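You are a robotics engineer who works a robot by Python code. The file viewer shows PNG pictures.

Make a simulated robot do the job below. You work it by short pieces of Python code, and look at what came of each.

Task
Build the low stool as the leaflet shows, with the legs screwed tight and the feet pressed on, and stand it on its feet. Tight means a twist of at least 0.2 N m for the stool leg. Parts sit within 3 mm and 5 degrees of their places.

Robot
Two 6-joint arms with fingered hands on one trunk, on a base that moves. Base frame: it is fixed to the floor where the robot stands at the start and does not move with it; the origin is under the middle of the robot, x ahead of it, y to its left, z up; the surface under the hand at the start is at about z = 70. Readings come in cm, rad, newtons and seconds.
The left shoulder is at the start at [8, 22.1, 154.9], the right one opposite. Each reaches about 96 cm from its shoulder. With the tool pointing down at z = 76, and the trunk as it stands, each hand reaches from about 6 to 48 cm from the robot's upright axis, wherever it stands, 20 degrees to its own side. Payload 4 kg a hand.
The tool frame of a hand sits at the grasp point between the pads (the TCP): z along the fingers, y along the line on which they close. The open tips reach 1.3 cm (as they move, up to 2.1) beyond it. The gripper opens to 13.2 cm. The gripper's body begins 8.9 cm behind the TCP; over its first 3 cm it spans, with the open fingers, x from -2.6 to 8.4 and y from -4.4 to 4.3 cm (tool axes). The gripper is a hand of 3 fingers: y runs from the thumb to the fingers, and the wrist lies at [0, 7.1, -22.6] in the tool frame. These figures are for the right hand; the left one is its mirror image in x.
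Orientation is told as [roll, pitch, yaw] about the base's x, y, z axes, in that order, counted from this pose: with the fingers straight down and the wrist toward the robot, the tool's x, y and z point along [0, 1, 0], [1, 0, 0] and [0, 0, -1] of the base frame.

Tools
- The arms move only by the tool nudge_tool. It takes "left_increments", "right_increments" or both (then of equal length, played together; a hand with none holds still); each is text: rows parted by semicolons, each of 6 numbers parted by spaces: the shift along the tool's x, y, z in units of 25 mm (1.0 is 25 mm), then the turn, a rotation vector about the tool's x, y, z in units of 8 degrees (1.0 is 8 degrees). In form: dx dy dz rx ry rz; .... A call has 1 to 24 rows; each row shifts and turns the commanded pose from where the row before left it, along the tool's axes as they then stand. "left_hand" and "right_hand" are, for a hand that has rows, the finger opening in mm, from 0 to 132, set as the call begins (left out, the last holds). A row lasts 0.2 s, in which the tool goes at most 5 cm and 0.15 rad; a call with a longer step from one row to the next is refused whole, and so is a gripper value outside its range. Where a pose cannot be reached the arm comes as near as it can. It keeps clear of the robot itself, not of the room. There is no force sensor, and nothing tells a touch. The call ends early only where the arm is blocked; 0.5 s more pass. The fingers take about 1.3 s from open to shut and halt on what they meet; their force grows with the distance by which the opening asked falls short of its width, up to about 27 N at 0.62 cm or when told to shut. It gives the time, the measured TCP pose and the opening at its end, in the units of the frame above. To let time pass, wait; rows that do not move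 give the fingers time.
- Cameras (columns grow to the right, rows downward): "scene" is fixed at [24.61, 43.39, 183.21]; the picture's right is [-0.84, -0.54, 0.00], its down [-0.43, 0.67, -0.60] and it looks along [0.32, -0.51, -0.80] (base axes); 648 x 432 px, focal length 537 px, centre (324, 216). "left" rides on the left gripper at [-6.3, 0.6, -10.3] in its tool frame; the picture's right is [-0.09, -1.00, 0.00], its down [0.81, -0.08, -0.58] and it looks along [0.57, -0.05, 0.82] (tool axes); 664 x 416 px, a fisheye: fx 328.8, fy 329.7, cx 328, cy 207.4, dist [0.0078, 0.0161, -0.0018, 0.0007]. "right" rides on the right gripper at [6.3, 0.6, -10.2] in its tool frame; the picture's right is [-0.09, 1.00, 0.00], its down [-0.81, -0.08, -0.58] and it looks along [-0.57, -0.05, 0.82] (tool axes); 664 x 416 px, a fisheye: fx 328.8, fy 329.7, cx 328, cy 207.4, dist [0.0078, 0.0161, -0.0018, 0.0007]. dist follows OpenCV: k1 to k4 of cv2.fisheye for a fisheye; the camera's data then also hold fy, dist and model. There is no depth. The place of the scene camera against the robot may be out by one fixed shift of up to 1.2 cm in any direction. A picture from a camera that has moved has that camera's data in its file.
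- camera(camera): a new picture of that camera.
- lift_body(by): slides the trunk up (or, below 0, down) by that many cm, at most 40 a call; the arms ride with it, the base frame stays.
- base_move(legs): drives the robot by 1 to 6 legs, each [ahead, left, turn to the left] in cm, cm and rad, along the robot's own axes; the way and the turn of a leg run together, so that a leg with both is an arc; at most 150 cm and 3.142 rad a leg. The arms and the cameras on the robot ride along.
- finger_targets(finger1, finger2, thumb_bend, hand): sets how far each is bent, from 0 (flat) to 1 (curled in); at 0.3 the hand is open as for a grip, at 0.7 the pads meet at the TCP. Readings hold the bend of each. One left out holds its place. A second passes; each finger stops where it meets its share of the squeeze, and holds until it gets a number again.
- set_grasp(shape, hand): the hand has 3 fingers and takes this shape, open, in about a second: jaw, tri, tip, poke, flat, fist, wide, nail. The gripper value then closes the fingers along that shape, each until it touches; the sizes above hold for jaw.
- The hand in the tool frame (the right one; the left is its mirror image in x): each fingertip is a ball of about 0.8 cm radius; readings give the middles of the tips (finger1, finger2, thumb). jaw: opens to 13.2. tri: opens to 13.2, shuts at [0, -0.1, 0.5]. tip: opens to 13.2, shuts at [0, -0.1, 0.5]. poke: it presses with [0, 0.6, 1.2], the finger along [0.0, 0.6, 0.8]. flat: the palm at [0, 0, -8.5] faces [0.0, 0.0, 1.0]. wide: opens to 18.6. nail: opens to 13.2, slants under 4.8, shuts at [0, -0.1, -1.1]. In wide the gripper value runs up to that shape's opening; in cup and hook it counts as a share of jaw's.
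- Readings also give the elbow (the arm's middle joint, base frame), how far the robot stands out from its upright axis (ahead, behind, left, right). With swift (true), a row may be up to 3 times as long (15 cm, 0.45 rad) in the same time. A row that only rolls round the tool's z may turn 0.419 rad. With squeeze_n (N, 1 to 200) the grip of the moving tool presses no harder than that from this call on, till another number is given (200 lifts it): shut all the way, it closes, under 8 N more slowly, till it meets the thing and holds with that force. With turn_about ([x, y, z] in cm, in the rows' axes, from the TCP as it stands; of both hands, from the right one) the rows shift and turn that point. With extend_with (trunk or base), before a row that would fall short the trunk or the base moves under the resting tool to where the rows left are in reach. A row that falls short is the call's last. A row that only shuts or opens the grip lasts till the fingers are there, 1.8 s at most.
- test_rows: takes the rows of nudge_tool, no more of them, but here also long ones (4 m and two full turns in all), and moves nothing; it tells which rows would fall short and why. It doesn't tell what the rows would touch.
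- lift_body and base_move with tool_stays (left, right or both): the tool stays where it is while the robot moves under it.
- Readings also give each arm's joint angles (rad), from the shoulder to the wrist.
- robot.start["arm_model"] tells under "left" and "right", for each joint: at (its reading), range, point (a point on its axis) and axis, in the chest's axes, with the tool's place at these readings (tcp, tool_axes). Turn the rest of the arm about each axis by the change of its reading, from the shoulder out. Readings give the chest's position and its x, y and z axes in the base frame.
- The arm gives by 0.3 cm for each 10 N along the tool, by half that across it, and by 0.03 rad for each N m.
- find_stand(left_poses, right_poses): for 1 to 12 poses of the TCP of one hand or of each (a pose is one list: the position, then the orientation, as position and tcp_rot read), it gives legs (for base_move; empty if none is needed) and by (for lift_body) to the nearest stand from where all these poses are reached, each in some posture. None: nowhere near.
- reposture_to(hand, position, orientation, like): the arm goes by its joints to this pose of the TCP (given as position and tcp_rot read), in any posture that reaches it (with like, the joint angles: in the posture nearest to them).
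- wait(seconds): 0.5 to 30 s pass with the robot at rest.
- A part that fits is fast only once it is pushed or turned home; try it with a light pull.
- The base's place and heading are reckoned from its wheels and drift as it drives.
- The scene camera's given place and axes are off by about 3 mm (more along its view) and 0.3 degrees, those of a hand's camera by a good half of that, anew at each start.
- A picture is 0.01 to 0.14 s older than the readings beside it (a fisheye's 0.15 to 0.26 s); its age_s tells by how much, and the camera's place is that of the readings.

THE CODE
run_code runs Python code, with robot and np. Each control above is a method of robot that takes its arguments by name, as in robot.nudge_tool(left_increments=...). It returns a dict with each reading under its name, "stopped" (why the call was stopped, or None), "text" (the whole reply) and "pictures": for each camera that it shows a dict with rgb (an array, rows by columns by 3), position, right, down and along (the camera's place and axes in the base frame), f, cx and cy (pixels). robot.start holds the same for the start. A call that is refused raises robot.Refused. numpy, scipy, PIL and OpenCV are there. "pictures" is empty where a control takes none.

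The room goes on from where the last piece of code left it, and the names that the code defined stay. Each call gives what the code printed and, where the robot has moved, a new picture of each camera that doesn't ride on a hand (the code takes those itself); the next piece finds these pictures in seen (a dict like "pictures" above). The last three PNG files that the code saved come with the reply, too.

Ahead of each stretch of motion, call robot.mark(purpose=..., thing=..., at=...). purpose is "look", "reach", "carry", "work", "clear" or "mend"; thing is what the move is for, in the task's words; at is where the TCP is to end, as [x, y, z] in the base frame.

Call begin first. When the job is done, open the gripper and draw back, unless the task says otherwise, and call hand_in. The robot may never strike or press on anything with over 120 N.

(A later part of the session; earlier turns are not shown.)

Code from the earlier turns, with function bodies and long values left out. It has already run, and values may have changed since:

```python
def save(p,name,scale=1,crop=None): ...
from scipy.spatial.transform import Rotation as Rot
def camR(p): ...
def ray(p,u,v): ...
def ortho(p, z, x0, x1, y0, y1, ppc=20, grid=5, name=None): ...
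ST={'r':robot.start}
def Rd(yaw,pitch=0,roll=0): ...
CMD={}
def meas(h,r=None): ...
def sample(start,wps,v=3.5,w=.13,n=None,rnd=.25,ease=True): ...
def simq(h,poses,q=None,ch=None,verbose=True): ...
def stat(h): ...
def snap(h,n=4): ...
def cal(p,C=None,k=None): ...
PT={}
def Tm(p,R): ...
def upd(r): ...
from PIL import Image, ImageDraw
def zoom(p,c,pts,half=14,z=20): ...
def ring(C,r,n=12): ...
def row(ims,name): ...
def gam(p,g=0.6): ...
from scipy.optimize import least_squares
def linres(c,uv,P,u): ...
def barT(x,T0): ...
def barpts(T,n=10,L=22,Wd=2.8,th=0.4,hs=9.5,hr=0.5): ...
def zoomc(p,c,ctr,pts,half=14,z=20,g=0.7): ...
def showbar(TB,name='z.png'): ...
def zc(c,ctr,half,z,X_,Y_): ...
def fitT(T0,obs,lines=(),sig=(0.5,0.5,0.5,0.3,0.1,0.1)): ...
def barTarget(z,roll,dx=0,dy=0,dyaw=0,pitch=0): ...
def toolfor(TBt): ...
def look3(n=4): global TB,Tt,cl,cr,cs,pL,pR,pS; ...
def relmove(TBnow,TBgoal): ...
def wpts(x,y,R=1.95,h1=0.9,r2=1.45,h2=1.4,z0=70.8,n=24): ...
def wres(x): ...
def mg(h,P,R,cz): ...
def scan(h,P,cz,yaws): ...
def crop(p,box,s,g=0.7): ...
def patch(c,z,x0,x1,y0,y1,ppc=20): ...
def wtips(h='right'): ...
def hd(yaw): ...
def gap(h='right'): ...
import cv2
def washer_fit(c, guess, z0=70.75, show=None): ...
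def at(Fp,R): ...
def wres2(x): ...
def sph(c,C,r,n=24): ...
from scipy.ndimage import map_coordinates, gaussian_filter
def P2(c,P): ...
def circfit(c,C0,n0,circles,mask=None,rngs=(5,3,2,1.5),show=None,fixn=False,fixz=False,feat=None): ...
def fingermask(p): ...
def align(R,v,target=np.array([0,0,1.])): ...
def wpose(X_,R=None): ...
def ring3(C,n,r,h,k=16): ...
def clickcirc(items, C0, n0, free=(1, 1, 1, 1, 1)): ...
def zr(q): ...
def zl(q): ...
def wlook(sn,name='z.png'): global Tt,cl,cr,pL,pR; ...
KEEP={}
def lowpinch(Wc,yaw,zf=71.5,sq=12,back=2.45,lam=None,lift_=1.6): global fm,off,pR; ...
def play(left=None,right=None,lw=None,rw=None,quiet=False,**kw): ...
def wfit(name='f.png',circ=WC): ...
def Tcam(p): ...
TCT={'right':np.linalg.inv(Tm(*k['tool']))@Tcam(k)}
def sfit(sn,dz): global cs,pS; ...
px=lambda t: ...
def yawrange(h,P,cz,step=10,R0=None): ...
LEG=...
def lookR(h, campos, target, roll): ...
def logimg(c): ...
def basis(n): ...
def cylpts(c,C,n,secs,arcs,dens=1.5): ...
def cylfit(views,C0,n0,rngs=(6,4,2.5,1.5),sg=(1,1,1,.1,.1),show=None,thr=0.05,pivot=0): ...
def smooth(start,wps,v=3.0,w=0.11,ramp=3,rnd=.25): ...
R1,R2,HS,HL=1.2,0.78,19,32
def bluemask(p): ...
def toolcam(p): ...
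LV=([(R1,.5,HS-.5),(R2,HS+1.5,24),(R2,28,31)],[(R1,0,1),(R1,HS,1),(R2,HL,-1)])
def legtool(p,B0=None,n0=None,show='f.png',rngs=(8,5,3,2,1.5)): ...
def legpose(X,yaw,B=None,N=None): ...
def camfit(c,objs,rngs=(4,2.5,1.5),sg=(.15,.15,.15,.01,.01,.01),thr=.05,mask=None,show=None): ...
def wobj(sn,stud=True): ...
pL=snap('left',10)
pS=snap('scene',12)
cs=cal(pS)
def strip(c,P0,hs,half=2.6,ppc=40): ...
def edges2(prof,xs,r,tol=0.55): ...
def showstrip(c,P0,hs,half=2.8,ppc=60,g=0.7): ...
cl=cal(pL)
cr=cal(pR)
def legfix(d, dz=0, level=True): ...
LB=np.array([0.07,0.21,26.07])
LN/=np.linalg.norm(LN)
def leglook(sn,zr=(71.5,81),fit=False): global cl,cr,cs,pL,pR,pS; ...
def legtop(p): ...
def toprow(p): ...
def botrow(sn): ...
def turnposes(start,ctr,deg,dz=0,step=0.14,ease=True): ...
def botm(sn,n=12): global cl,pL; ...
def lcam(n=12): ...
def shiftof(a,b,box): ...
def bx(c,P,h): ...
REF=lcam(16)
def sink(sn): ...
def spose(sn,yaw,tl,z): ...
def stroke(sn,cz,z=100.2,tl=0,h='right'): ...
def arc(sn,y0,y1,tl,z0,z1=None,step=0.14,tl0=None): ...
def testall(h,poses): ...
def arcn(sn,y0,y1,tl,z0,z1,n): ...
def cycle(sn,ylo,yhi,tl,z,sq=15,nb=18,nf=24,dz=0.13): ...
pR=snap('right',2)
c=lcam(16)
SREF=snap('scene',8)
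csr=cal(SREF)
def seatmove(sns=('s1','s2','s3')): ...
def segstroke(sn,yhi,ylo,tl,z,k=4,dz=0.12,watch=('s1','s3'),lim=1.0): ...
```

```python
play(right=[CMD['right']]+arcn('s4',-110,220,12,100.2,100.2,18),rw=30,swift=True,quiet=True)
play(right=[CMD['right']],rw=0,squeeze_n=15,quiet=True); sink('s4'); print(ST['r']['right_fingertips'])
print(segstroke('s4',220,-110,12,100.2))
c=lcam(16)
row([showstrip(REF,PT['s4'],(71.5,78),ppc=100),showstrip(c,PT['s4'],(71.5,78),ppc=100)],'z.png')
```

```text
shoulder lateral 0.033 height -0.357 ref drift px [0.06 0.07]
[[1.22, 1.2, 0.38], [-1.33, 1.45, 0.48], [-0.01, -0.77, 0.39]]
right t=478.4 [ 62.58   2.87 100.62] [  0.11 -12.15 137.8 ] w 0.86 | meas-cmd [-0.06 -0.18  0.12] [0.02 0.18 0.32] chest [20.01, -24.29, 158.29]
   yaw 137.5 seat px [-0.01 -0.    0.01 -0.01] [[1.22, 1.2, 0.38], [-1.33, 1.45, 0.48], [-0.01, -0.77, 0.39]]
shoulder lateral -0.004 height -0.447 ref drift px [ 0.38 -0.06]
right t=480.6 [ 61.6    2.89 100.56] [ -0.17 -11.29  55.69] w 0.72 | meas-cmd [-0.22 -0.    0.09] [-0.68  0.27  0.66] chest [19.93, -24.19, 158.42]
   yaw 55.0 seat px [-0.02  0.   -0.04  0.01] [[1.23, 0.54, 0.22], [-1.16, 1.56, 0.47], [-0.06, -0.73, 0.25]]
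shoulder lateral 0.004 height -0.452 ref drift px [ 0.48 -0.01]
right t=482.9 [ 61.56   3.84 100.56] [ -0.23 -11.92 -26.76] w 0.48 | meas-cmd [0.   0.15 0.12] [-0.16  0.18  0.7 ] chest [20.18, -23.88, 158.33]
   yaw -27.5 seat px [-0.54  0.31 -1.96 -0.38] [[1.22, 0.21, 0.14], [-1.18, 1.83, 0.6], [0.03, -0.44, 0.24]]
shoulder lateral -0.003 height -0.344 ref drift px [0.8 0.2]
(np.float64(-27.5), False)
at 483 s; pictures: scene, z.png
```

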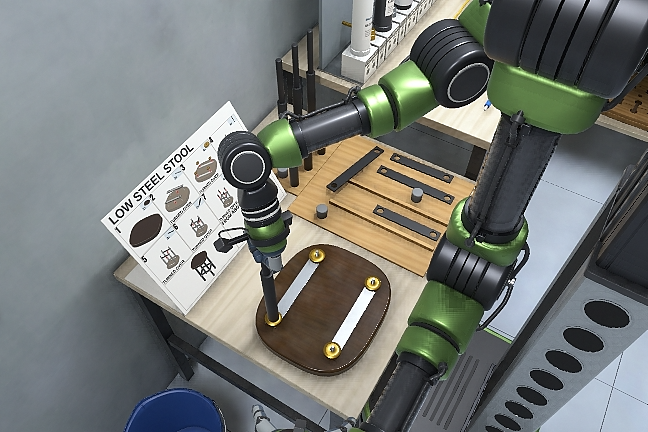

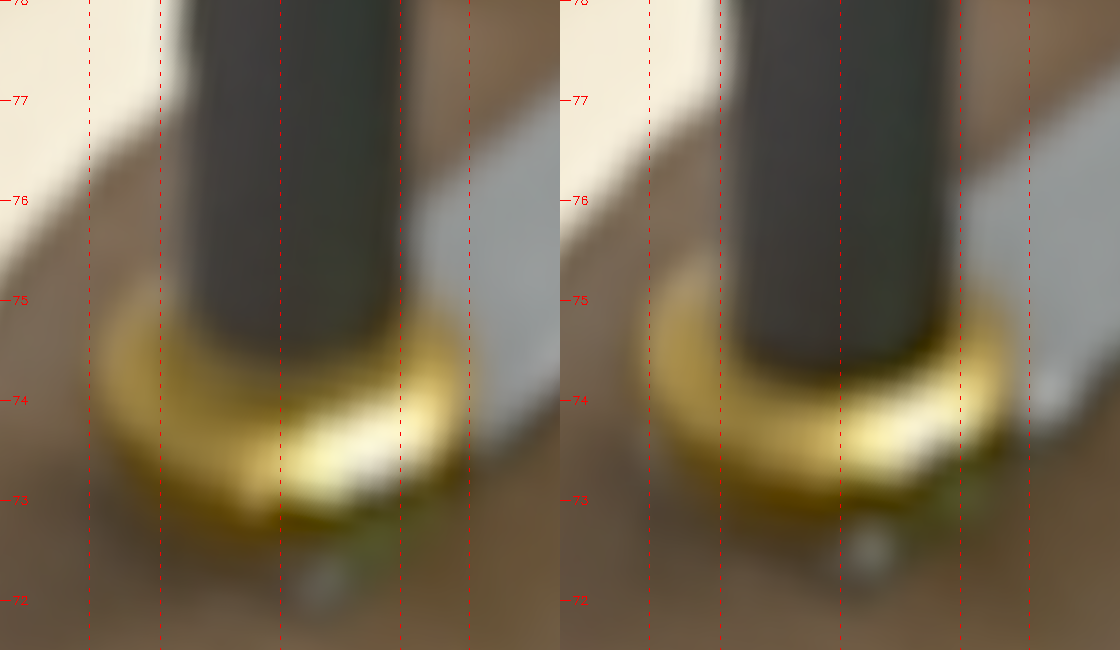

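```python
def handmotion(pa,pb,extra=None):
    """small motion of a hand camera between two pictures, from the static background; world rotation (deg) and shift"""
    ca=cal(pa); ga=cv2.cvtColor(np.clip(pa['rgb'],0,255).astype(np.uint8),cv2.COLOR_RGB2GRAY); gb=cv2.cvtColor(np.clip(pb['rgb'],0,255).astype(np.uint8),cv2.COLOR_RGB2GRAY)
    m=np.full(ga.shape,255,np.uint8); m[115:,90:590]=0; m[40:,255:380]=0; m[:6]=0; m[:,:12]=0; m[:,-12:]=0; m[:40,:45]=0; m[:40,-45:]=0; m[-40:]=0
    f=cv2.goodFeaturesToTrack(ga,300,0.005,5,mask=m); f2,st,er=cv2.calcOpticalFlowPyrLK(ga,gb,f,None,winSize=(13,13),maxLevel=2,criteria=(3,40,0.001))
    f=f[st[:,0]==1,0]; f2=f2[st[:,0]==1,0]; o=np.array(ca['position']); P=[];U=[]
    for u,u2 in zip(f,f2):
        d=np.array(ray(ca,*u)); d=d/np.linalg.norm(d); X=o+d*((71-o[2])/d[2]) if d[2]<-0.05 else o+200*d
        if 38<X[0]<70 and -23<X[1]<10: continue   # the seat may move
        if not(37<X[0]<104 and -62<X[1]<12.5): X=o+d*min(200,(0-o[2])/d[2] if d[2]<-0.05 else 200)
        P.append(X);U.append(u2)
    P=np.array(P);U=np.array(U); M=camR(ca); tcp=pa['tool'][0]
    def cam(x):
        Z=Rot.from_rotvec(x[3:]).as_matrix(); q=dict(ca); q['position']=tcp+Z@(o-tcp)+x[:3]; q['right'],q['down'],q['along']=M@Z.T; return q
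    s=least_squares(lambda x:(P2(cam(x),P)-U).ravel(),np.zeros(6),loss='cauchy',f_scale=0.15,x_scale=[1,1,1,.01,.01,.01])
    print('hand moved',np.round(s.x[:3],3),'turned deg',np.round(np.degrees(s.x[3:]),3),'n',len(P),'res %.2f'%np.median(np.abs(s.fun)),'-> twist %.2f N m'%(-s.x[5]/0.03)); return s.x
upd(robot.wait(seconds=0.5)); pa=snap('right',12); stat('right')
play(right=[CMD['right']]*3,rw=26); pb=snap('right',12)
handmotion(pa,pb); print(seatmove(('s1','s2','s3'))); save(pa,'r.png',2)
```

```text
right t=483.4 [ 61.57   3.83 100.57] [ -0.23 -11.92 -26.81] w 0.48 | meas-cmd [0.01 0.14 0.13] [-0.16  0.18  0.64] chest [20.21, -23.88, 158.33]
right t=485.3 [ 61.62   3.59 100.58] [  0.   -12.03 -27.16] w 2.62 | meas-cmd [ 0.06 -0.1   0.14] [-0.01 -0.03  0.34] chest [20.07, -24.1, 158.14]
hand moved [ 0.12 -0.15 -0.19] turned deg [-0.02 -0.01 -0.44] n 233 res 0.08 -> twist 0.26 N m
[[-0.65  0.25]
 [ 0.11 -0.81]
 [-2.59 -0.78]]
at 485 s; pictures: scene, r.png
```

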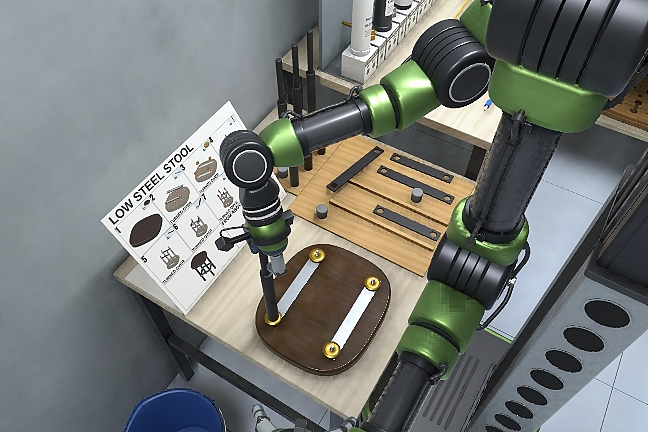

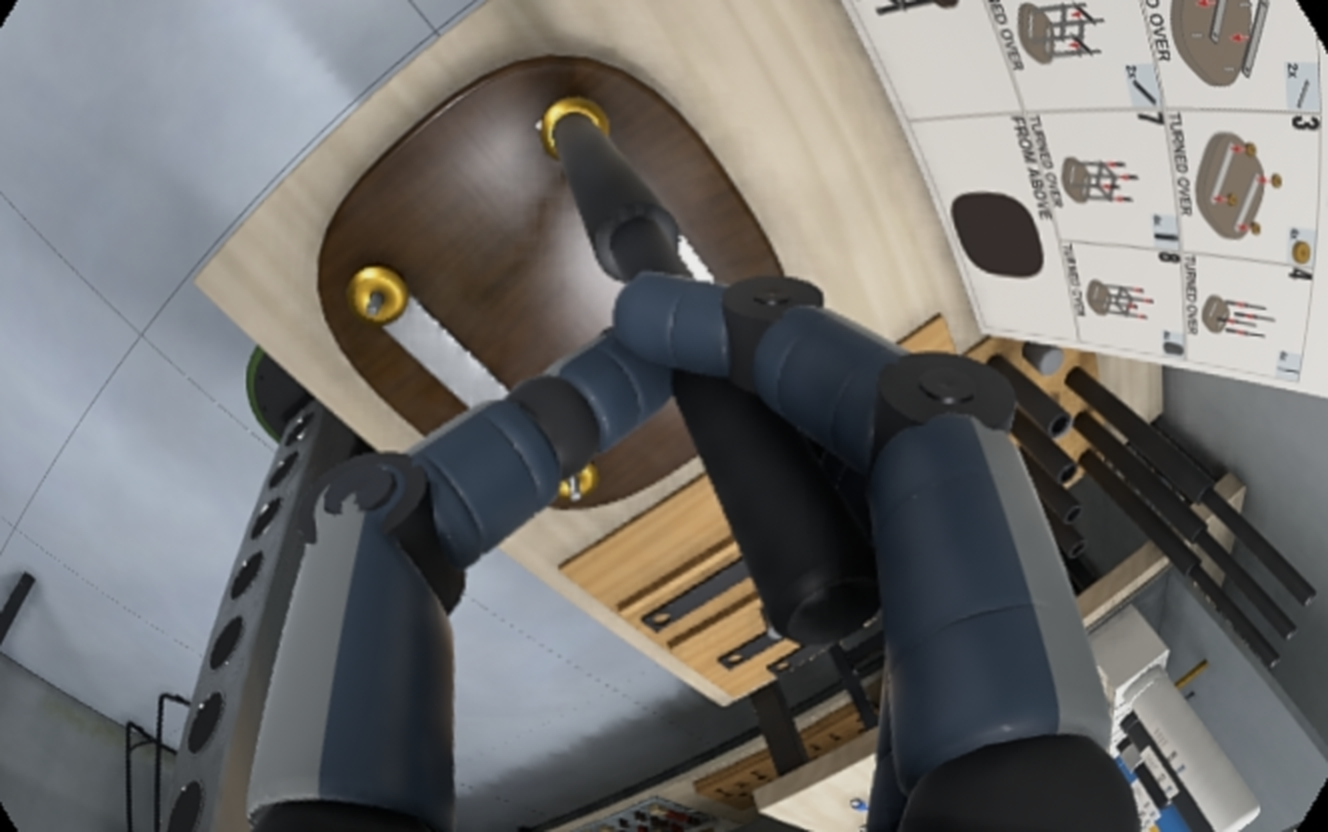

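```python
PT0={k:PT[k].copy() for k in ('s1','s2','s3','s4')}; SEAT=np.zeros(3); SC=np.mean([PT0[k] for k in PT0],0)
def seatT(x,P): return SC+Rot.from_euler('z',x[2]).as_matrix()@(np.asarray(P)-SC).T+[x[0],x[1],0] if np.ndim(P)==1 else (Rot.from_euler('z',x[2]).as_matrix()@(np.asarray(P)-SC).T).T+SC+[x[0],x[1],0]
SEATREF=KEEP['S_legs']; cSR=cal(SEATREF)
def seatfit(n=10,upd_=True,show=False):
    """rigid planar motion of the seat against the reference scene picture (outline, bars, washers)"""
    global SEAT
    p=snap('scene',n); A=gaussian_filter(np.asarray(SEATREF['rgb'],float),(1,1,0)); B=gaussian_filter(np.asarray(p['rgb'],float),(1,1,0))
    xs,ys_=np.meshgrid(np.arange(39,72,.25),np.arange(-24,11,.25)); P=np.c_[xs.ravel(),ys_.ravel(),np.full(xs.size,73.0)]
    uv=P2(cSR,P); smp=lambda I,u: np.stack([map_coordinates(I[...,k],[u[:,1],u[:,0]],order=1,mode='nearest') for k in range(3)],-1)
    gx=np.linalg.norm(smp(A,uv+[.5,0])-smp(A,uv-[.5,0]),axis=1)+np.linalg.norm(smp(A,uv+[0,.5])-smp(A,uv-[0,.5]),axis=1)
    rr=(np.abs((P[:,0]-SC[0])/15.2)**3+np.abs((P[:,1]-SC[1])/17.0)**3); m=(gx>25)&(rr<1)
    P=P[m]; T=smp(A,uv[m])
    f=lambda x:(smp(B,P2(cSR,seatT(x,P)))*x[3]-T).ravel()
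    s=least_squares(f,np.r_[SEAT+1e-3,1],loss='cauchy',f_scale=12,x_scale=[1,1,.07,.05],diff_step=None)
    print('seat dx %.2f dy %.2f rot %.2f deg; res %.1f'%(s.x[0],s.x[1],np.degrees(s.x[2]),np.median(np.abs(s.fun))))
    if upd_:
        SEAT=s.x[:3].copy()
        for k in PT0: PT[k]=seatT(SEAT,PT0[k])
    return s.x[:3]
seatfit(); print({k:PT[k] for k in PT0})
t=spose('s4',-12,12,100.2)
play(right=sample(CMD['right'],[t],w=0.14)+[t],quiet=True)
play(right=[CMD['right']],rw=0,squeeze_n=200); print(ST['r']['right_fingertips']); seatfit(upd_=False); p0=snap('right',10)
play(right=arcn('s4',-12,-34,12,100.2,100.1,5)+[spose('s4',-34,12,100.1)]); print(ST['r']['right_fingertips']); seatfit(upd_=False); pa=snap('right',12); save(pa,'r.png',2)
```

```text
seat dx 0.32 dy -0.00 rot -1.28 deg; res 9.0
{'s1': array([ 48.41, -16.31,  75.99]), 's2': array([ 63.42, -15.73,  75.98]), 's3': array([47.67,  2.7 , 75.98]), 's4': array([62.68,  3.28, 75.97])}
right t=488.0 [ 62.16   3.31 100.6 ] [ -0.17 -11.86 -11.8 ] w 0.69 | meas-cmd [ 0.11 -0.05  0.07] [-0.14  0.17  0.16] chest [20.12, -24.09, 158.13]
[[1.21, 1.12, 0.55], [-1.22, 1.04, 0.53], [0.04, -0.86, 0.13]]
seat dx 0.32 dy -0.01 rot -1.28 deg; res 8.8
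right t=489.5 [ 62.22   3.46 100.52] [ -0.17 -12.09 -33.12] w 0.7 | meas-cmd [ 0.09 -0.13  0.09] [-0.19  0.02  0.85] chest [20.18, -24.21, 158.4]
[[1.21, 1.12, 0.55], [-1.22, 1.04, 0.53], [-0.06, -0.77, 0.22]]
seat dx 0.31 dy -0.00 rot -1.30 deg; res 8.6
at 489 s; pictures: scene, r.png
```

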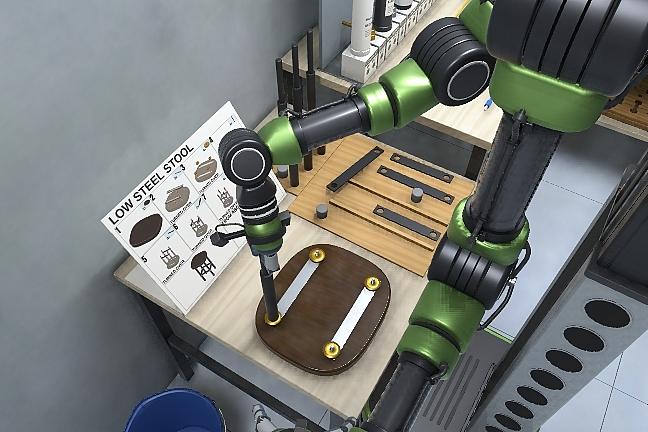

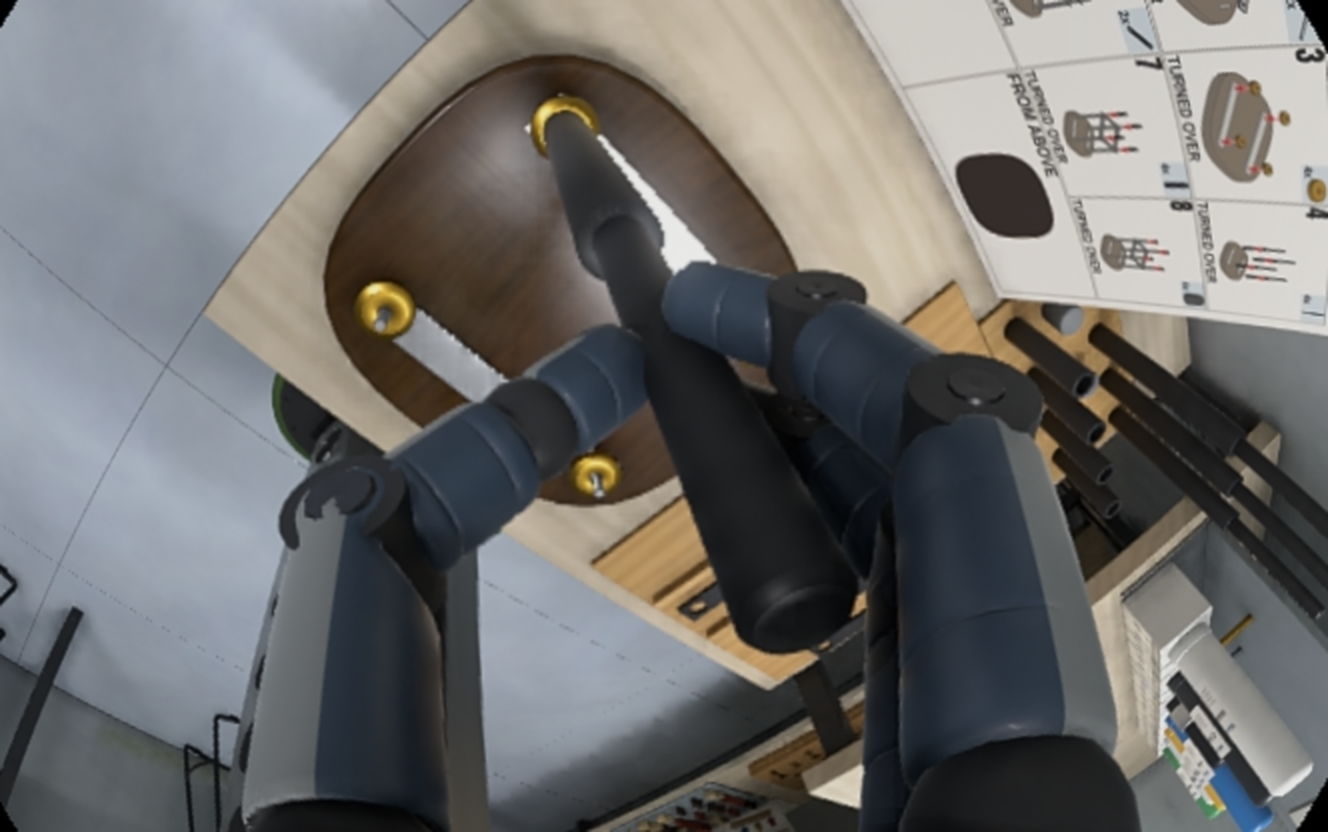

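```python
robot.mark(purpose='clear',thing='stool leg',at=[62.5,3,110])
play(right=[CMD['right']]*3,rw=40,quiet=True); pb=snap('right',12); handmotion(pa,pb); seatfit()
for i in (1,2,3):
    for tl in (0,): print(i,yawrange('right',LEG[i]-[0,0,6],158.3,step=5)[:30])
def pickpose(i,yaw,dz): return (np.r_[LEG[i][:2]-0.55*hd(yaw)[:2],LEG[i][2]+dz],Rd(yaw))
g=CMD['right']; up=spose('s4',-55,10,109.3)
yw=-135
ps=smooth(g,[spose('s4',-45,12,106),up,(np.array([78,-28,109]),Rd(-112)),pickpose(1,yw,5),pickpose(1,yw,2.8)],v=3.8,w=0.13,ramp=2)
simq('right',ps); print(len(ps)); testall('right',ps[:24])
```

```text
hand moved [-0.06  0.05  0.04] turned deg [ 0.18 -0.28 -1.04] n 233 res 0.08 -> twist 0.61 N m
seat dx 0.32 dy -0.00 rot -1.30 deg; res 8.9
1 |55############xxxx|xxxxxxxxxx
2 |5###########xxxxxx|xxxxxxxxxx
3 |##########xxxxxxxx|xxxxxxxxxx
right 20 rows; err 0.00 margin (0.416, 'row', 4, 'joint', 4) max dq 0.15 q [ 0.01  0.61  1.03  0.53 -1.16  2.25]
20
every row is in reach
at 491 s; pictures: scene
```

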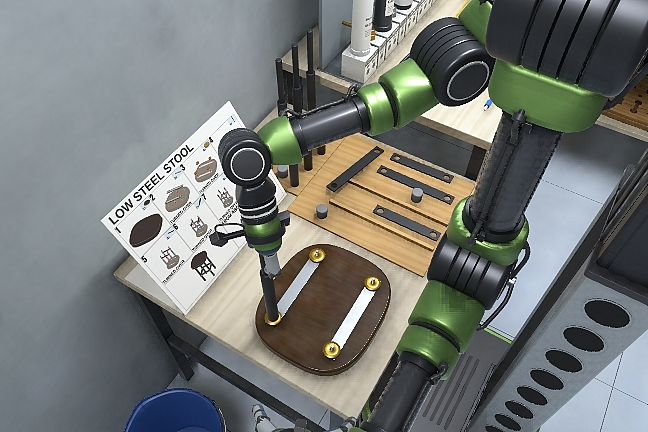

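```python
robot.mark(purpose='reach',thing='stool leg',at=[91.4,-41.7,96.8])
play(right=ps+[ps[-1]]*2,rw=40,squeeze_n=15)
def legtopfit(i):
    global pR,cr
    pR=snap('right',5); cr=cal(pR)
    C,n,res,k=cylfit([(cr,bluemask(pR),[(R1,.5,HS-.5),(R2,HS+2,31.5)],[(R1,0,1),(R1,HS,1),(R2,32,-1)])],LEG[i]-[0,0,32],[0,0,1],sg=(1,1,.01,.005,.005),show='f.png',rngs=(10,6,3,1.5))
    top=C+32*n; Tc=Tcam(pR)@np.linalg.inv(TCT['right']); tl=(np.linalg.inv(Tc)@np.r_[top,1])[:3]; print('top',top,'in tool',tl,'res %.2f'%res,k); return tl
tl=legtopfit(1)
```

```text
right t=496.5 [ 91.61 -41.65 105.65] [  -0.11   -0.23 -134.42] w 4.02 | meas-cmd [0.17 0.01 0.1 ] [-0.08  0.24  0.58] chest [20.22, -24.33, 158.2]
top [ 90.97 -42.27 102.7 ] in tool [-0.07  0.84  2.9 ] res 0.45 [113]
at 496 s; pictures: scene, f.png
```

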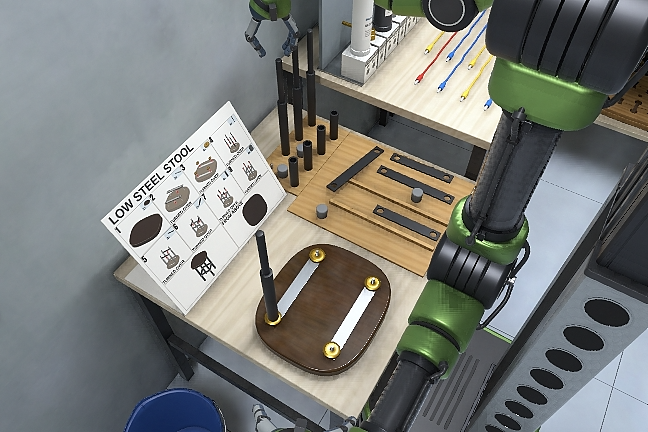

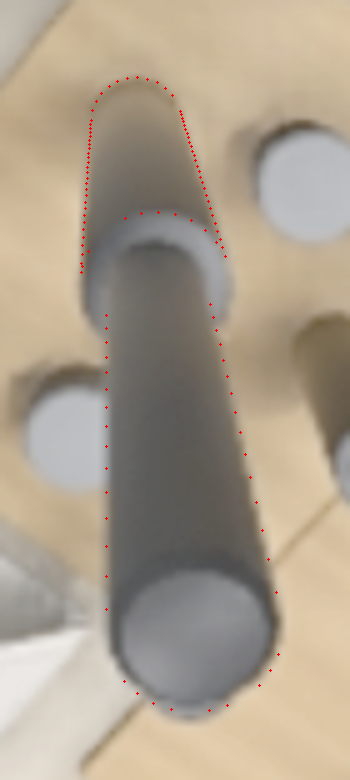

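```python
def pickleg(tl):
    global LB,LN,pR
    g=CMD['right']; d=g[1]@np.array([tl[0]-0.03,tl[1]-0.6,0])*0.85
    tgt=(g[0]+d*[1,1,0]+[0,0,-8.7],g[1])
    ps=sample(g,[(tgt[0]+[0,0,7],g[1]),tgt],v=2.8)
    play(right=ps,quiet=True)
    play(right=[CMD['right']],rw=0,squeeze_n=200); print(ST['r']['right_fingertips'])
    g=CMD['right']; robot.mark(purpose='carry',thing='stool leg',at=list(map(float,np.r_[PT[nxt][:2],101])))
    ps=smooth(g,[(g[0]+[0,0,11.5],g[1])],v=2.8,ramp=2)
    play(right=ps+[ps[-1]]); print(ST['r']['right_fingertips'])
    pR=snap('right',4); LB,LN=legtool(pR)
nxt='s3'; pickleg(tl)
g=CMD['right']; tgt=legpose(PT['s3']+[0,0,0.9],-6)
wps=[(np.array([77,-32,108.3]),Rd(-110)),(np.array([52,-4,106.5]),align(Rd(-20),LN)),(tgt[0]+[0,0,1.5],tgt[1]),tgt]
ps=smooth(g,wps,v=3.2,w=0.125); simq('right',ps); print(len(ps)); testall('right',ps[1::2])
```

```text
right t=500.7 [ 91.66 -41.37  96.73] [  -0.11   -0.29 -134.42] w 0.71 | meas-cmd [ 0.42  0.38 -0.12] [-0.12  0.28  0.58] chest [20.28, -24.55, 158.29]
[[1.22, 1.14, 0.46], [-1.2, 0.86, 0.52], [0.03, -0.86, 0.33]]
right t=503.0 [ 91.58 -41.5  108.37] [  -0.11   -0.23 -134.42] w 0.66 | meas-cmd [0.34 0.25 0.02] [-0.08  0.24  0.58] chest [20.27, -24.54, 158.29]
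[[1.22, 1.14, 0.46], [-1.2, 0.86, 0.52], [-0.01, -0.94, 0.17]]
leg in tool: bottom [ 0.35  1.08 26.16] tilt [-1.17 -0.47] at pads [-0.17  0.87  0.45] res 0.37 [36]
right 25 rows; err 0.01 margin (0.056, 'row', 19, 'joint', 4) max dq 0.09 q [-1.08  0.5   1.13  0.68 -1.88  1.32]
25
every row is in reach
at 503 s; pictures: scene, f.png
```

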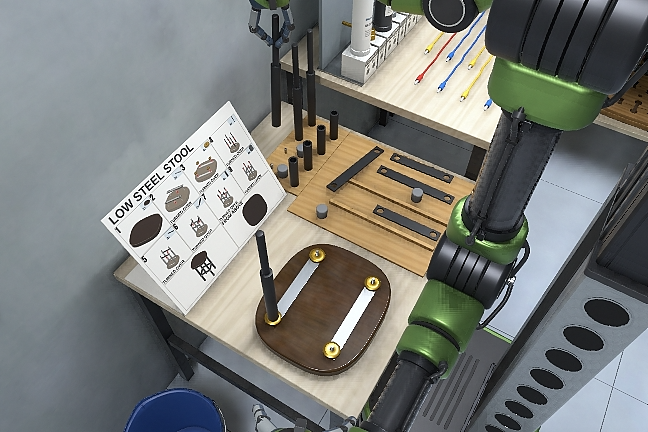

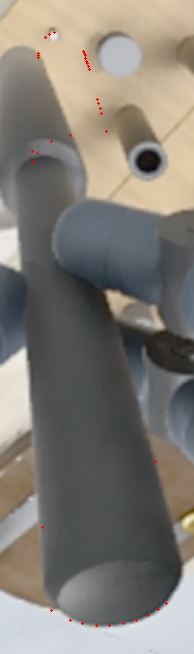

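```python
def legtool2(p,show='f.png',guesses=None,bottom=True):
    tc=toolcam(p); mk=bluemask(p); best=None
    V=LV if bottom else ([(R1,4,HS-.5),(R2,HS+1.5,24),(R2,28,31)],[(R1,HS,1),(R2,HL,-1)])
    for bx_,by_ in guesses or [(x,y) for x in (-1,0,1) for y in (-3.5,-2.5,-1.5,-0.5,0.5,1.5)]:
        G=np.array([0.03,0.55,0.45]); B0=np.array([bx_,by_,26.]); n0=(G-B0)/np.linalg.norm(G-B0)
        C,n,res,k=cylfit([(tc,mk)+V],B0,n0,rngs=(6,3,1.5),pivot=26,sg=(.03,.3,.5,.1,.1))
        sc=k[0]/(0.5+res)
        if best is None or sc>best[0]: best=(sc,C,n)
    C,n,res,k=cylfit([(tc,mk)+V],best[1],best[2],rngs=(2,1.5),pivot=26,sg=(.03,.3,.5,.1,.1),show=show)
    print('leg in tool: bottom',C,'tilt',np.degrees(n[:2]),'at pads',C+n*((0.45-C[2])/n[2]),'res %.2f'%res,k); return C,n
LB,LN=legtool2(pR)
```

```text
leg in tool: bottom [-0.17 -1.16 25.91] tilt [0.45 3.69] at pads [0.03 0.49 0.45] res 0.31 [95]
at 503 s; pictures: f.png
```

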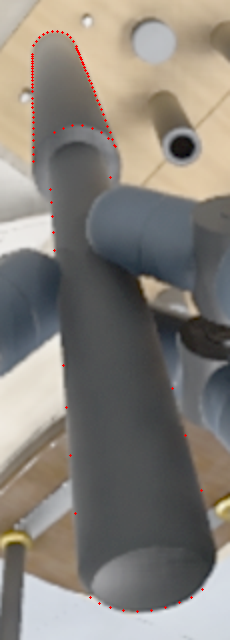

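```python
g=CMD['right']; tgt=legpose(PT['s3']+[0,0,0.8],-2)
wps=[(np.array([77,-32,108.3]),align(Rd(-110),LN)),(np.array([52,-4,106]),align(Rd(-20),LN)),(tgt[0]+[0,0,1.5],tgt[1]),tgt]
ps=smooth(g,wps,v=3.4,w=0.135); simq('right',ps); print(len(ps))
play(right=ps); upd(robot.wait(seconds=0.5))
def legoff(sn,zr=(71.5,81)):
    """offset of the leg's lower end from the washer's centre, in the right camera, with the leg's side from the left camera"""
    global pR,pL,cr,cl,cs,pS,LB,LN
    pR=snap('right',8); cr=cal(pR); cl=lcam(10); pS=snap('scene',8); cs=cal(pS); P=PT[sn]
    tc=toolcam(pR)
    # yellowness picture: the leg is grey, the washer yellow
    y=dict(tc); rgb=np.asarray(pR['rgb'],float); f=np.clip((rgb[...,0]-rgb[...,2])/(rgb[...,0]+20),0,1); 
    C1,n1,res,k=cylfit([(tc,bluemask(pR),[(R1,6,HS-.5),(R2,HS+1.5,24),(R2,28,31)],[(R1,HS,1),(R2,HL,-1)])],LB,LN,rngs=(6,3,1.5),pivot=26,sg=(.01,.1,.05,.1,.1))
    y['rgb']=np.repeat((60+f*150)[...,None],3,2)
    C,n,res2,k2=cylfit([(y,None,[],[(R1,0,1)]),(tc,bluemask(pR),[(R1,6,HS-.5),(R2,HS+1.5,24),(R2,28,31)],[(R1,HS,1),(R2,HL,-1)])],C1,n1,rngs=(3,2,1.5),pivot=26,sg=(.01,.1,.05,.1,.1))
    LB,LN=C,n; print('leg in tool',C1,C,np.degrees(n[:2]),k2,'res %.2f'%res2)
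    Cw,_,res,k=cylfit([(cr,None,[],[(1.9,0.4,1),(1.9,0.0,1)])],np.r_[P[:2],73.4],[0,0,1.],rngs=(4,2.5,1.5),sg=(1,1,.001,.0001,.0001))
    Tc=Tcam(pR)@np.linalg.inv(TCT['right']); Bc=(Tc@np.r_[LB,1])[:3]; d=Bc-Cw-[0,0,2.58]; print('right cam: leg - stud',d,'washer-PT',(Cw-P)[:2],'world tilt',np.degrees(Tc[:3,:3]@LN)[:2])
    Tt=Tm(*meas('right')); print('by readings',(Tt@np.r_[LB,1])[:3]-P)
    im,xs,zs,lat=strip(cl,P,(72,86)); o=[edges2(im[(zs>a)&(zs<b)].mean(0),xs,r,0.9 if r>1 else 0.45)[0] for a,b,r in ((78,80,1.15),(80,84,1.15))]; print('left: leg lateral',np.round(o,2),'lat',lat,'right cam says',round(d@lat,2))
    row([showstrip(c,P,zr) for c in (cs,cl)]+[Image.fromarray(ortho(gam(cr,.7),74.15,P[0]-3.5,P[0]+3.5,P[1]-3.5,P[1]+3.5,ppc=80,grid=1))],'z.png')
    return d
d=legoff('s3')
```

```text
right 23 rows; err 0.01 margin (0.077, 'row', 19, 'joint', 4) max dq 0.10 q [-1.1   0.47  1.18  0.6  -1.89  1.25]
23
right t=508.1 [ 47.25   2.74 102.83] [ 0.57 -3.38 -1.83] w 0.65 | meas-cmd [0.1  0.05 0.12] [0.14 0.31 0.19] chest [20.07, -24.2, 158.3]
leg in tool [ 0.1  -1.41 25.92] [ 0.11 -1.41 25.92] [-0.13  4.18] [4, 55] res 0.33
right cam: leg - stud [-0.45  0.39  0.88] washer-PT [ 0.05 -0.2 ] world tilt [ 0.95 -0.83]
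by readings [-0.3   0.47  0.88]
left: leg lateral [0.27 0.21] lat [-0.93 -0.37  0.  ] right cam says 0.27
at 509 s; pictures: scene, z.png
```

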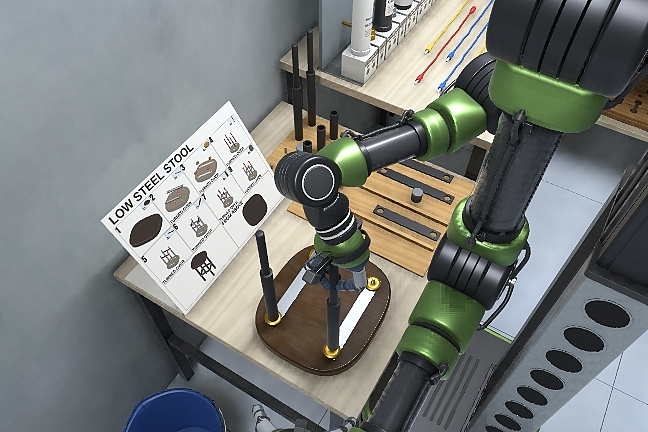

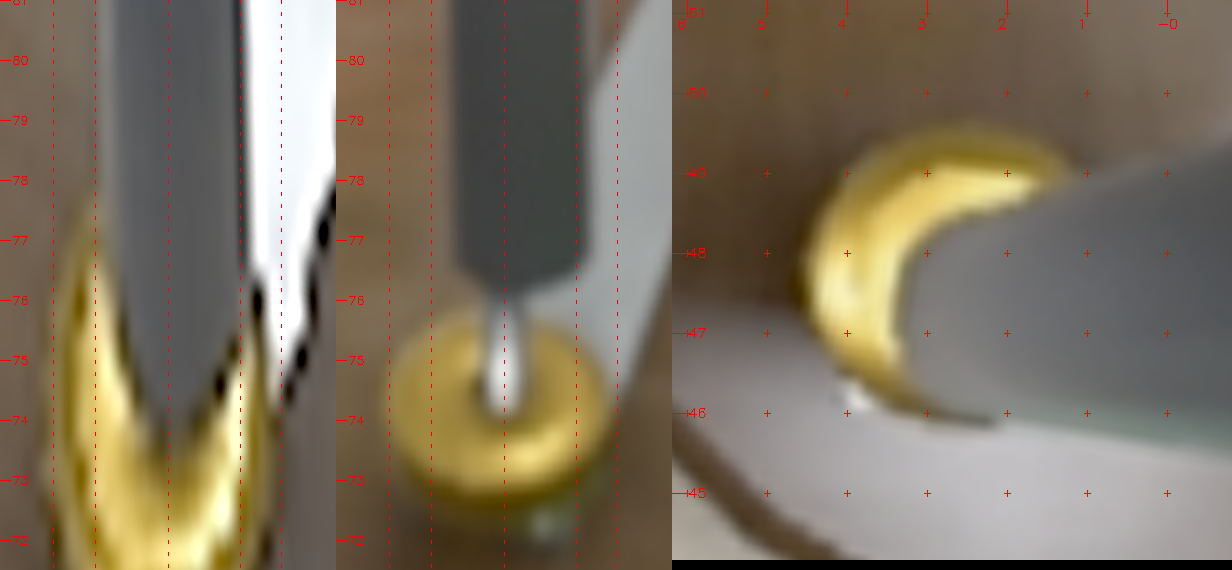

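```python
def legoff(sn,zr=(71.5,81),zb=None):
    global pR,pL,cr,cl,cs,pS
    pR=snap('right',8); cr=cal(pR); cl=lcam(10); pS=snap('scene',8); cs=cal(pS); P=PT[sn]
    Tc=Tcam(pR)@np.linalg.inv(TCT['right']); Bc=(Tc@np.r_[LB,1])[:3]
    rgb=np.asarray(pR['rgb'],float); f=np.clip((rgb[...,1]-rgb[...,2])/(rgb[...,1]+20)-0.08,0,0.3)/0.3; y=dict(cr); y['rgb']=np.repeat((60+f*150)[...,None],3,2)
    Cw,_,res,k=cylfit([(cr,None,[],[(1.9,0.4,1),(1.9,0.0,1)])],np.r_[P[:2],73.4],[0,0,1.],rngs=(3,2,1.5),sg=(1,1,.001,.0001,.0001))
    # grid search of the leg's end: grey inside, yellow outside
    cam=np.array(cr['position']); ph=np.arctan2(*(cam-Cw)[1::-1]); th=ph+np.radians(np.arange(-75,76,5)); e=np.c_[np.cos(th),np.sin(th),0*th]; best=None
    fs=gaussian_filter(f,0.5)
    for dx in np.arange(-.8,.81,.02):
        dy=np.arange(-.8,.81,.02); C=np.c_[np.full(len(dy),Cw[0]+dx),Cw[1]+dy,np.full(len(dy),Bc[2])]
        v=[]
        for r in (1.08,1.28):
            u=P2(cr,(C[:,None]+r*e[None]).reshape(-1,3)); v.append(map_coordinates(fs,[u[:,1],u[:,0]],order=1).reshape(len(dy),-1))
        sc=(v[1]-v[0]).mean(1)-0.3*v[0].mean(1); j=sc.argmax()
        if best is None or sc[j]>best[0]: best=(sc[j],dx,dy[j])
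    d=np.array([best[1],best[2],Bc[2]-P[2]]); print('right cam: leg - washer',d,'score %.2f'%best[0],'washer-PT',(Cw-P)[:2])
    im,xs,zs,lat=strip(cl,P,(72,86)); o=[edges2(im[(zs>a)&(zs<b)].mean(0),xs,r,0.9)[0] for a,b,r in ((78,80,1.15),(80,84,1.15))]; print('left: leg lateral',np.round(o,2),'lat',lat,'right cam says',round(d@lat,2))
    row([showstrip(c,P,zr) for c in (cs,cl)]+[Image.fromarray(ortho(gam(cr,.7),74.15,P[0]-3.5,P[0]+3.5,P[1]-3.5,P[1]+3.5,ppc=80,grid=1))],'z.png')
    return d
d=legoff('s3')
LB=np.array([-0.33,-1.35,25.92]); G_=np.array([0.03,0.49,0.45]); LN=(G_-LB)/np.linalg.norm(G_-LB)
t=legfix((0.29,0.05),-0.7); print(t[0]-CMD['right'][0])
ps=sample(CMD['right'],[t],n=3); play(right=ps+[ps[-1]]*3)
d=legoff('s3')
```

```text
right cam: leg - washer [-0.5   0.04  0.87] score 0.52 washer-PT [ 0.05 -0.2 ]
left: leg lateral [0.27 0.21] lat [-0.93 -0.37  0.  ] right cam says 0.45
[ 0.09 -0.11 -0.7 ]
right t=510.0 [ 47.36   2.61 102.26] [ 0.97 -4.01 -1.95] w 0.65 | meas-cmd [0.12 0.03 0.25] [0.17 0.12 0.1 ] chest [20.06, -24.16, 158.29]
right cam: leg - washer [-0.24  0.12  0.21] score 0.65 washer-PT [ 0.2  -0.11]
left: leg lateral [ 0.01 -0.01] lat [-0.93 -0.37  0.  ] right cam says 0.18
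at 510 s; pictures: scene, z.png
```

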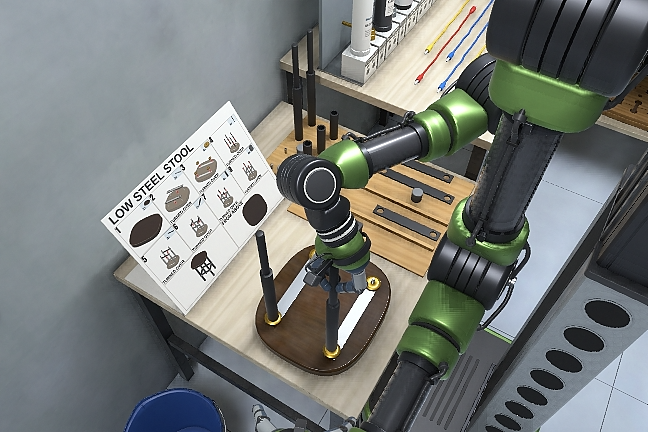

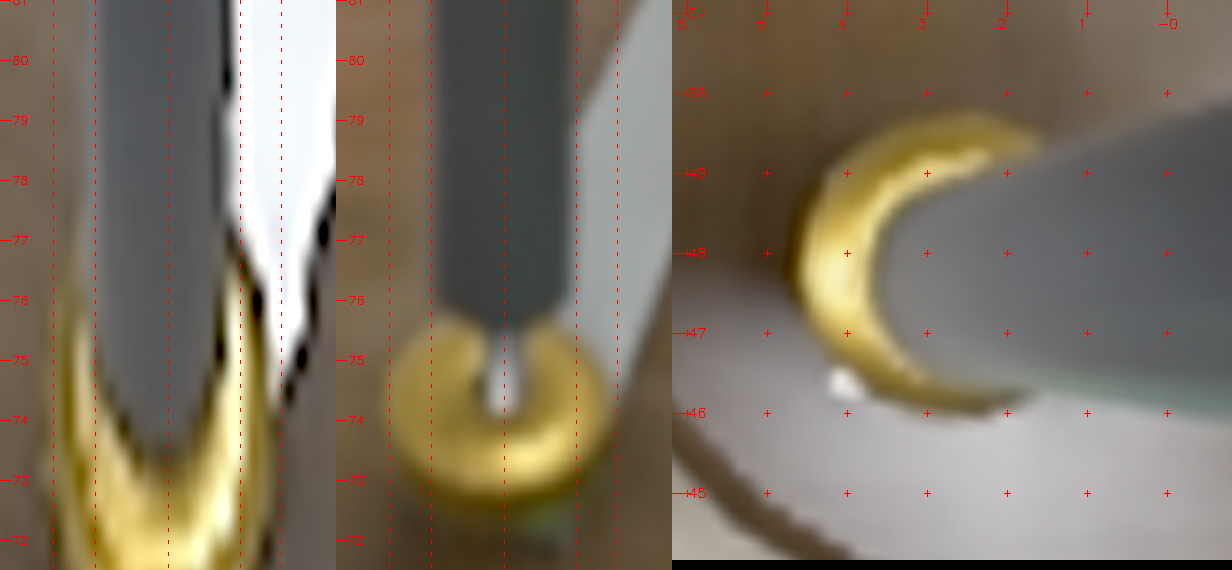

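```python
g=CMD['right']; print(toprow(pR))
ps=sample(g,[(g[0]+[0.04,-0.05,-0.75],g[1])],n=3); play(right=ps+[ps[-1]]*2)
d=legoff('s3'); print(toprow(pR))
```

```text
393.74644480158923
right t=511.1 [ 47.36   2.58 101.7 ] [ 1.15 -4.01 -1.95] w 0.68 | meas-cmd [0.08 0.05 0.44] [0.34 0.11 0.11] chest [20.01, -24.23, 158.22]
right cam: leg - washer [-0.06 -0.04 -0.23] score 0.61 washer-PT [ 0.05 -0.17]
left: leg lateral [-0.07 -0.09] lat [-0.93 -0.37  0.  ] right cam says 0.07
396.0584483284863
at 511 s; pictures: scene, z.png
```

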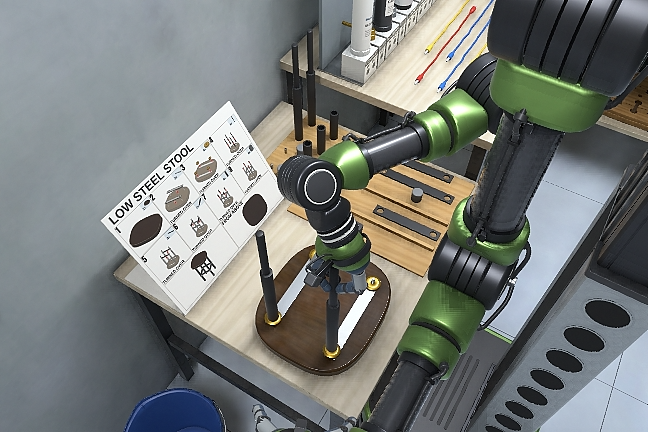

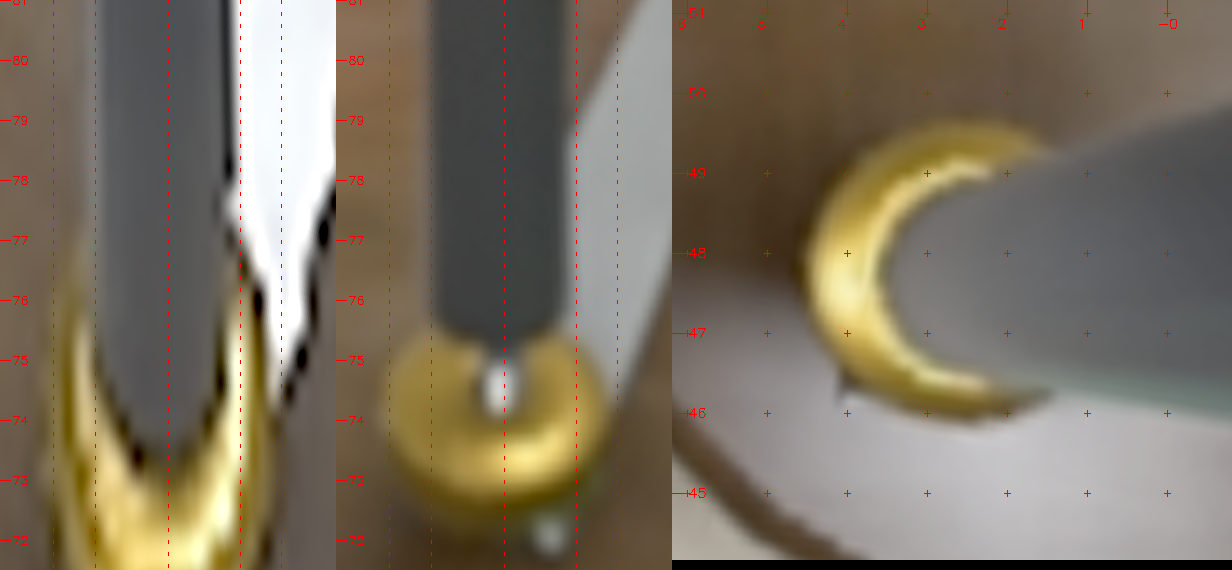

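```python
def toprow(p):
    g=np.asarray(p['rgb'],float).mean(2); col=g[300:380,356:376].mean(1); d=np.gradient(gaussian_filter(col,0.8)); i=np.abs(d[2:-2]).argmax()+2; w=np.abs(d[i-2:i+3]); return 300+i+(w@np.arange(-2,3))/w.sum()
print(toprow(pR))
g=CMD['right']; ctr=g[0]+g[1]@G_; print(ctr-PT['s3'])
ps=turnposes(g,ctr,-20,dz=-0.45); play(right=ps+[ps[-1]]*2)
d=legoff('s3'); print(toprow(pR),ST['r']['right_fingertips'])
```

```text
343.7637162425024
[ 0.13 -0.15 24.86]
right t=512.4 [ 47.5    2.89 101.65] [  1.15  -3.9  -21.31] w 0.69 | meas-cmd [0.2  0.18 0.84] [0.4  0.09 0.75] chest [19.99, -24.26, 158.21]
right cam: leg - washer [-0.1  -0.04 -0.23] score 0.63 washer-PT [ 0.15 -0.05]
left: leg lateral [-0.19 -0.19] lat [-0.93 -0.37  0.  ] right cam says 0.11
315.79159786170146 [[1.2, 1.12, 0.39], [-1.21, 0.6, 0.35], [0.06, -0.84, 0.29]]
at 512 s; pictures: scene, z.png
```

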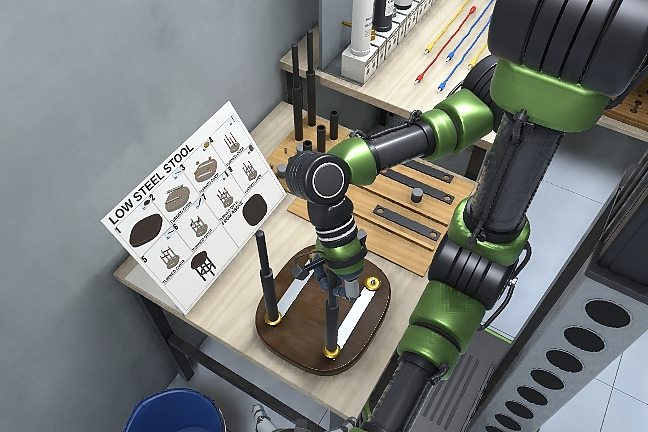

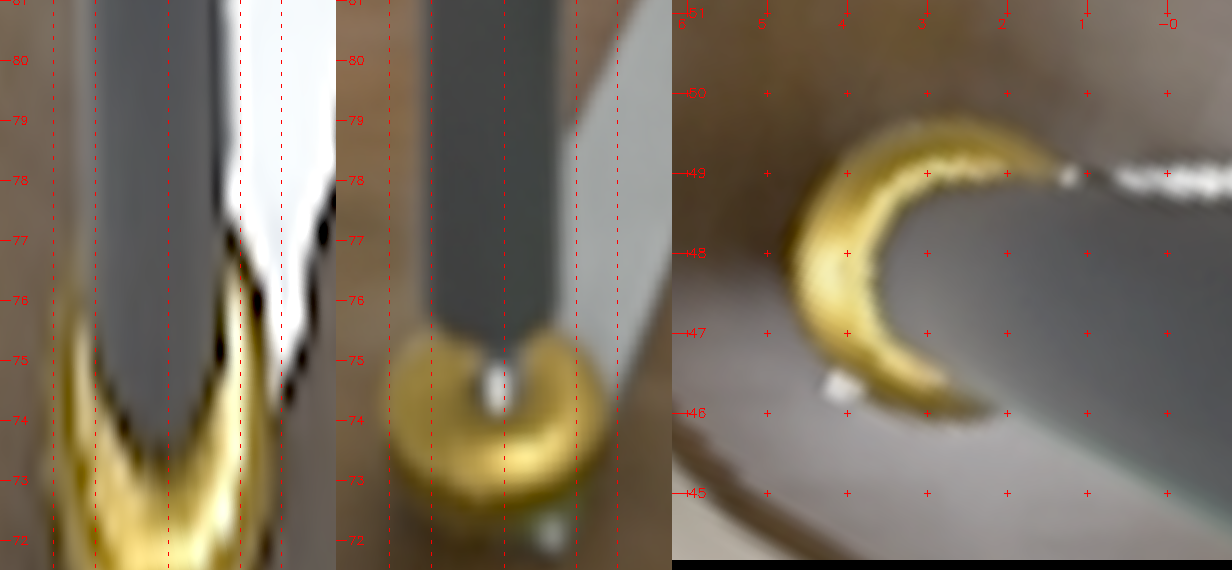

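```python
g=CMD['right']; robot.mark(purpose='mend',thing='stool leg',at=list(map(float,g[0]+[0,0,1.1])))
ps=sample(g,[(g[0]+[0,0,1.15],g[1])],n=3); play(right=ps+[ps[-1]]*3)
d=legoff('s3'); print(ST['r']['right_fingertips']); seatfit(upd_=False); legtool2(pR,bottom=False,guesses=[(-.3,-1.3),(0,0),(-.3,-.5)])
```

```text
right t=513.7 [ 47.43   2.46 102.19] [  0.86  -3.72 -21.49] w 0.69 | meas-cmd [ 0.13 -0.25  0.23] [0.2  0.36 0.56] chest [20.03, -24.14, 158.19]
right cam: leg - washer [ 0.3  -0.38  0.23] score 0.62 washer-PT [ 0.   -0.13]
left: leg lateral [-0.24 -0.22] lat [-0.93 -0.37  0.  ] right cam says -0.14
[[1.2, 1.12, 0.39], [-1.21, 0.6, 0.35], [0.04, -0.99, 0.24]]
seat dx 0.31 dy 0.00 rot -1.30 deg; res 13.6
leg in tool: bottom [-0.44 -0.98 25.84] tilt [1.18 3.18] at pads [0.09 0.43 0.45] res 0.42 [66]
at 514 s; pictures: scene, z.png, f.png
```

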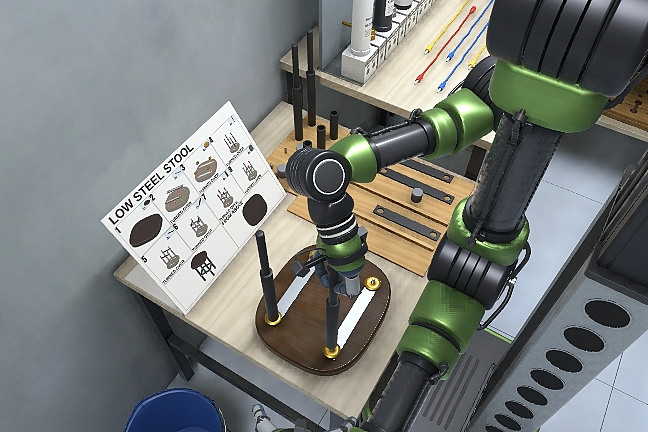

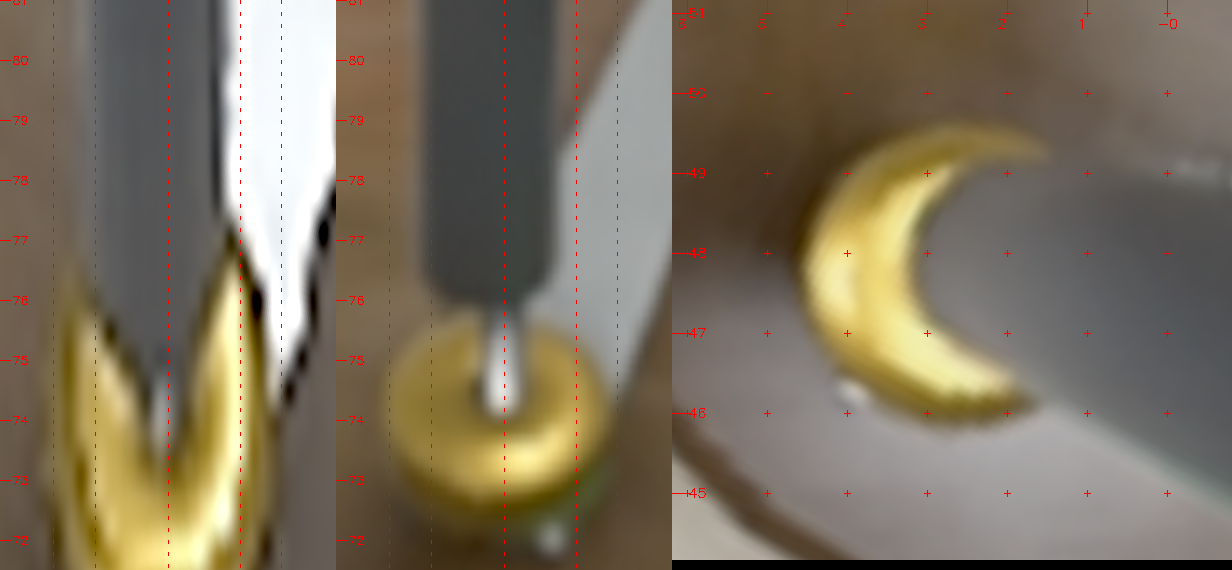

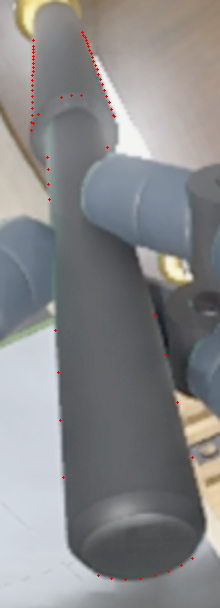

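```python
ca=cal(pb); ims=[]
for sn in ('s3','s1'):
    P=PT[sn]
    Cw,_,res,k=cylfit([(ca,None,[],[(1.9,0.75,-1),(1.9,0.0,1)])],np.r_[P[:2],73.4],[0,0,1.],rngs=(3,2,1.5),sg=(1,1,.001,.0001,.0001)); print(sn,Cw-P,res,k)
    ims.append(zoom(gam(ca,0.8),ca,[Cw+[0,0,2.58]]+ring(Cw+[0,0,2.58],0.36,10)+ring(Cw+[0,0,1.0],0.48,10)+ring(Cw+[0,0,.75],1.9,16),18,20))
row(ims,'z.png')
```

```text
s3 [-0.34 -0.3  -2.58] 0.4502068622835071 [14]
s1 [-0.06 -0.35 -2.59] 0.3073591836756573 [11]
at 514 s; pictures: z.png
```

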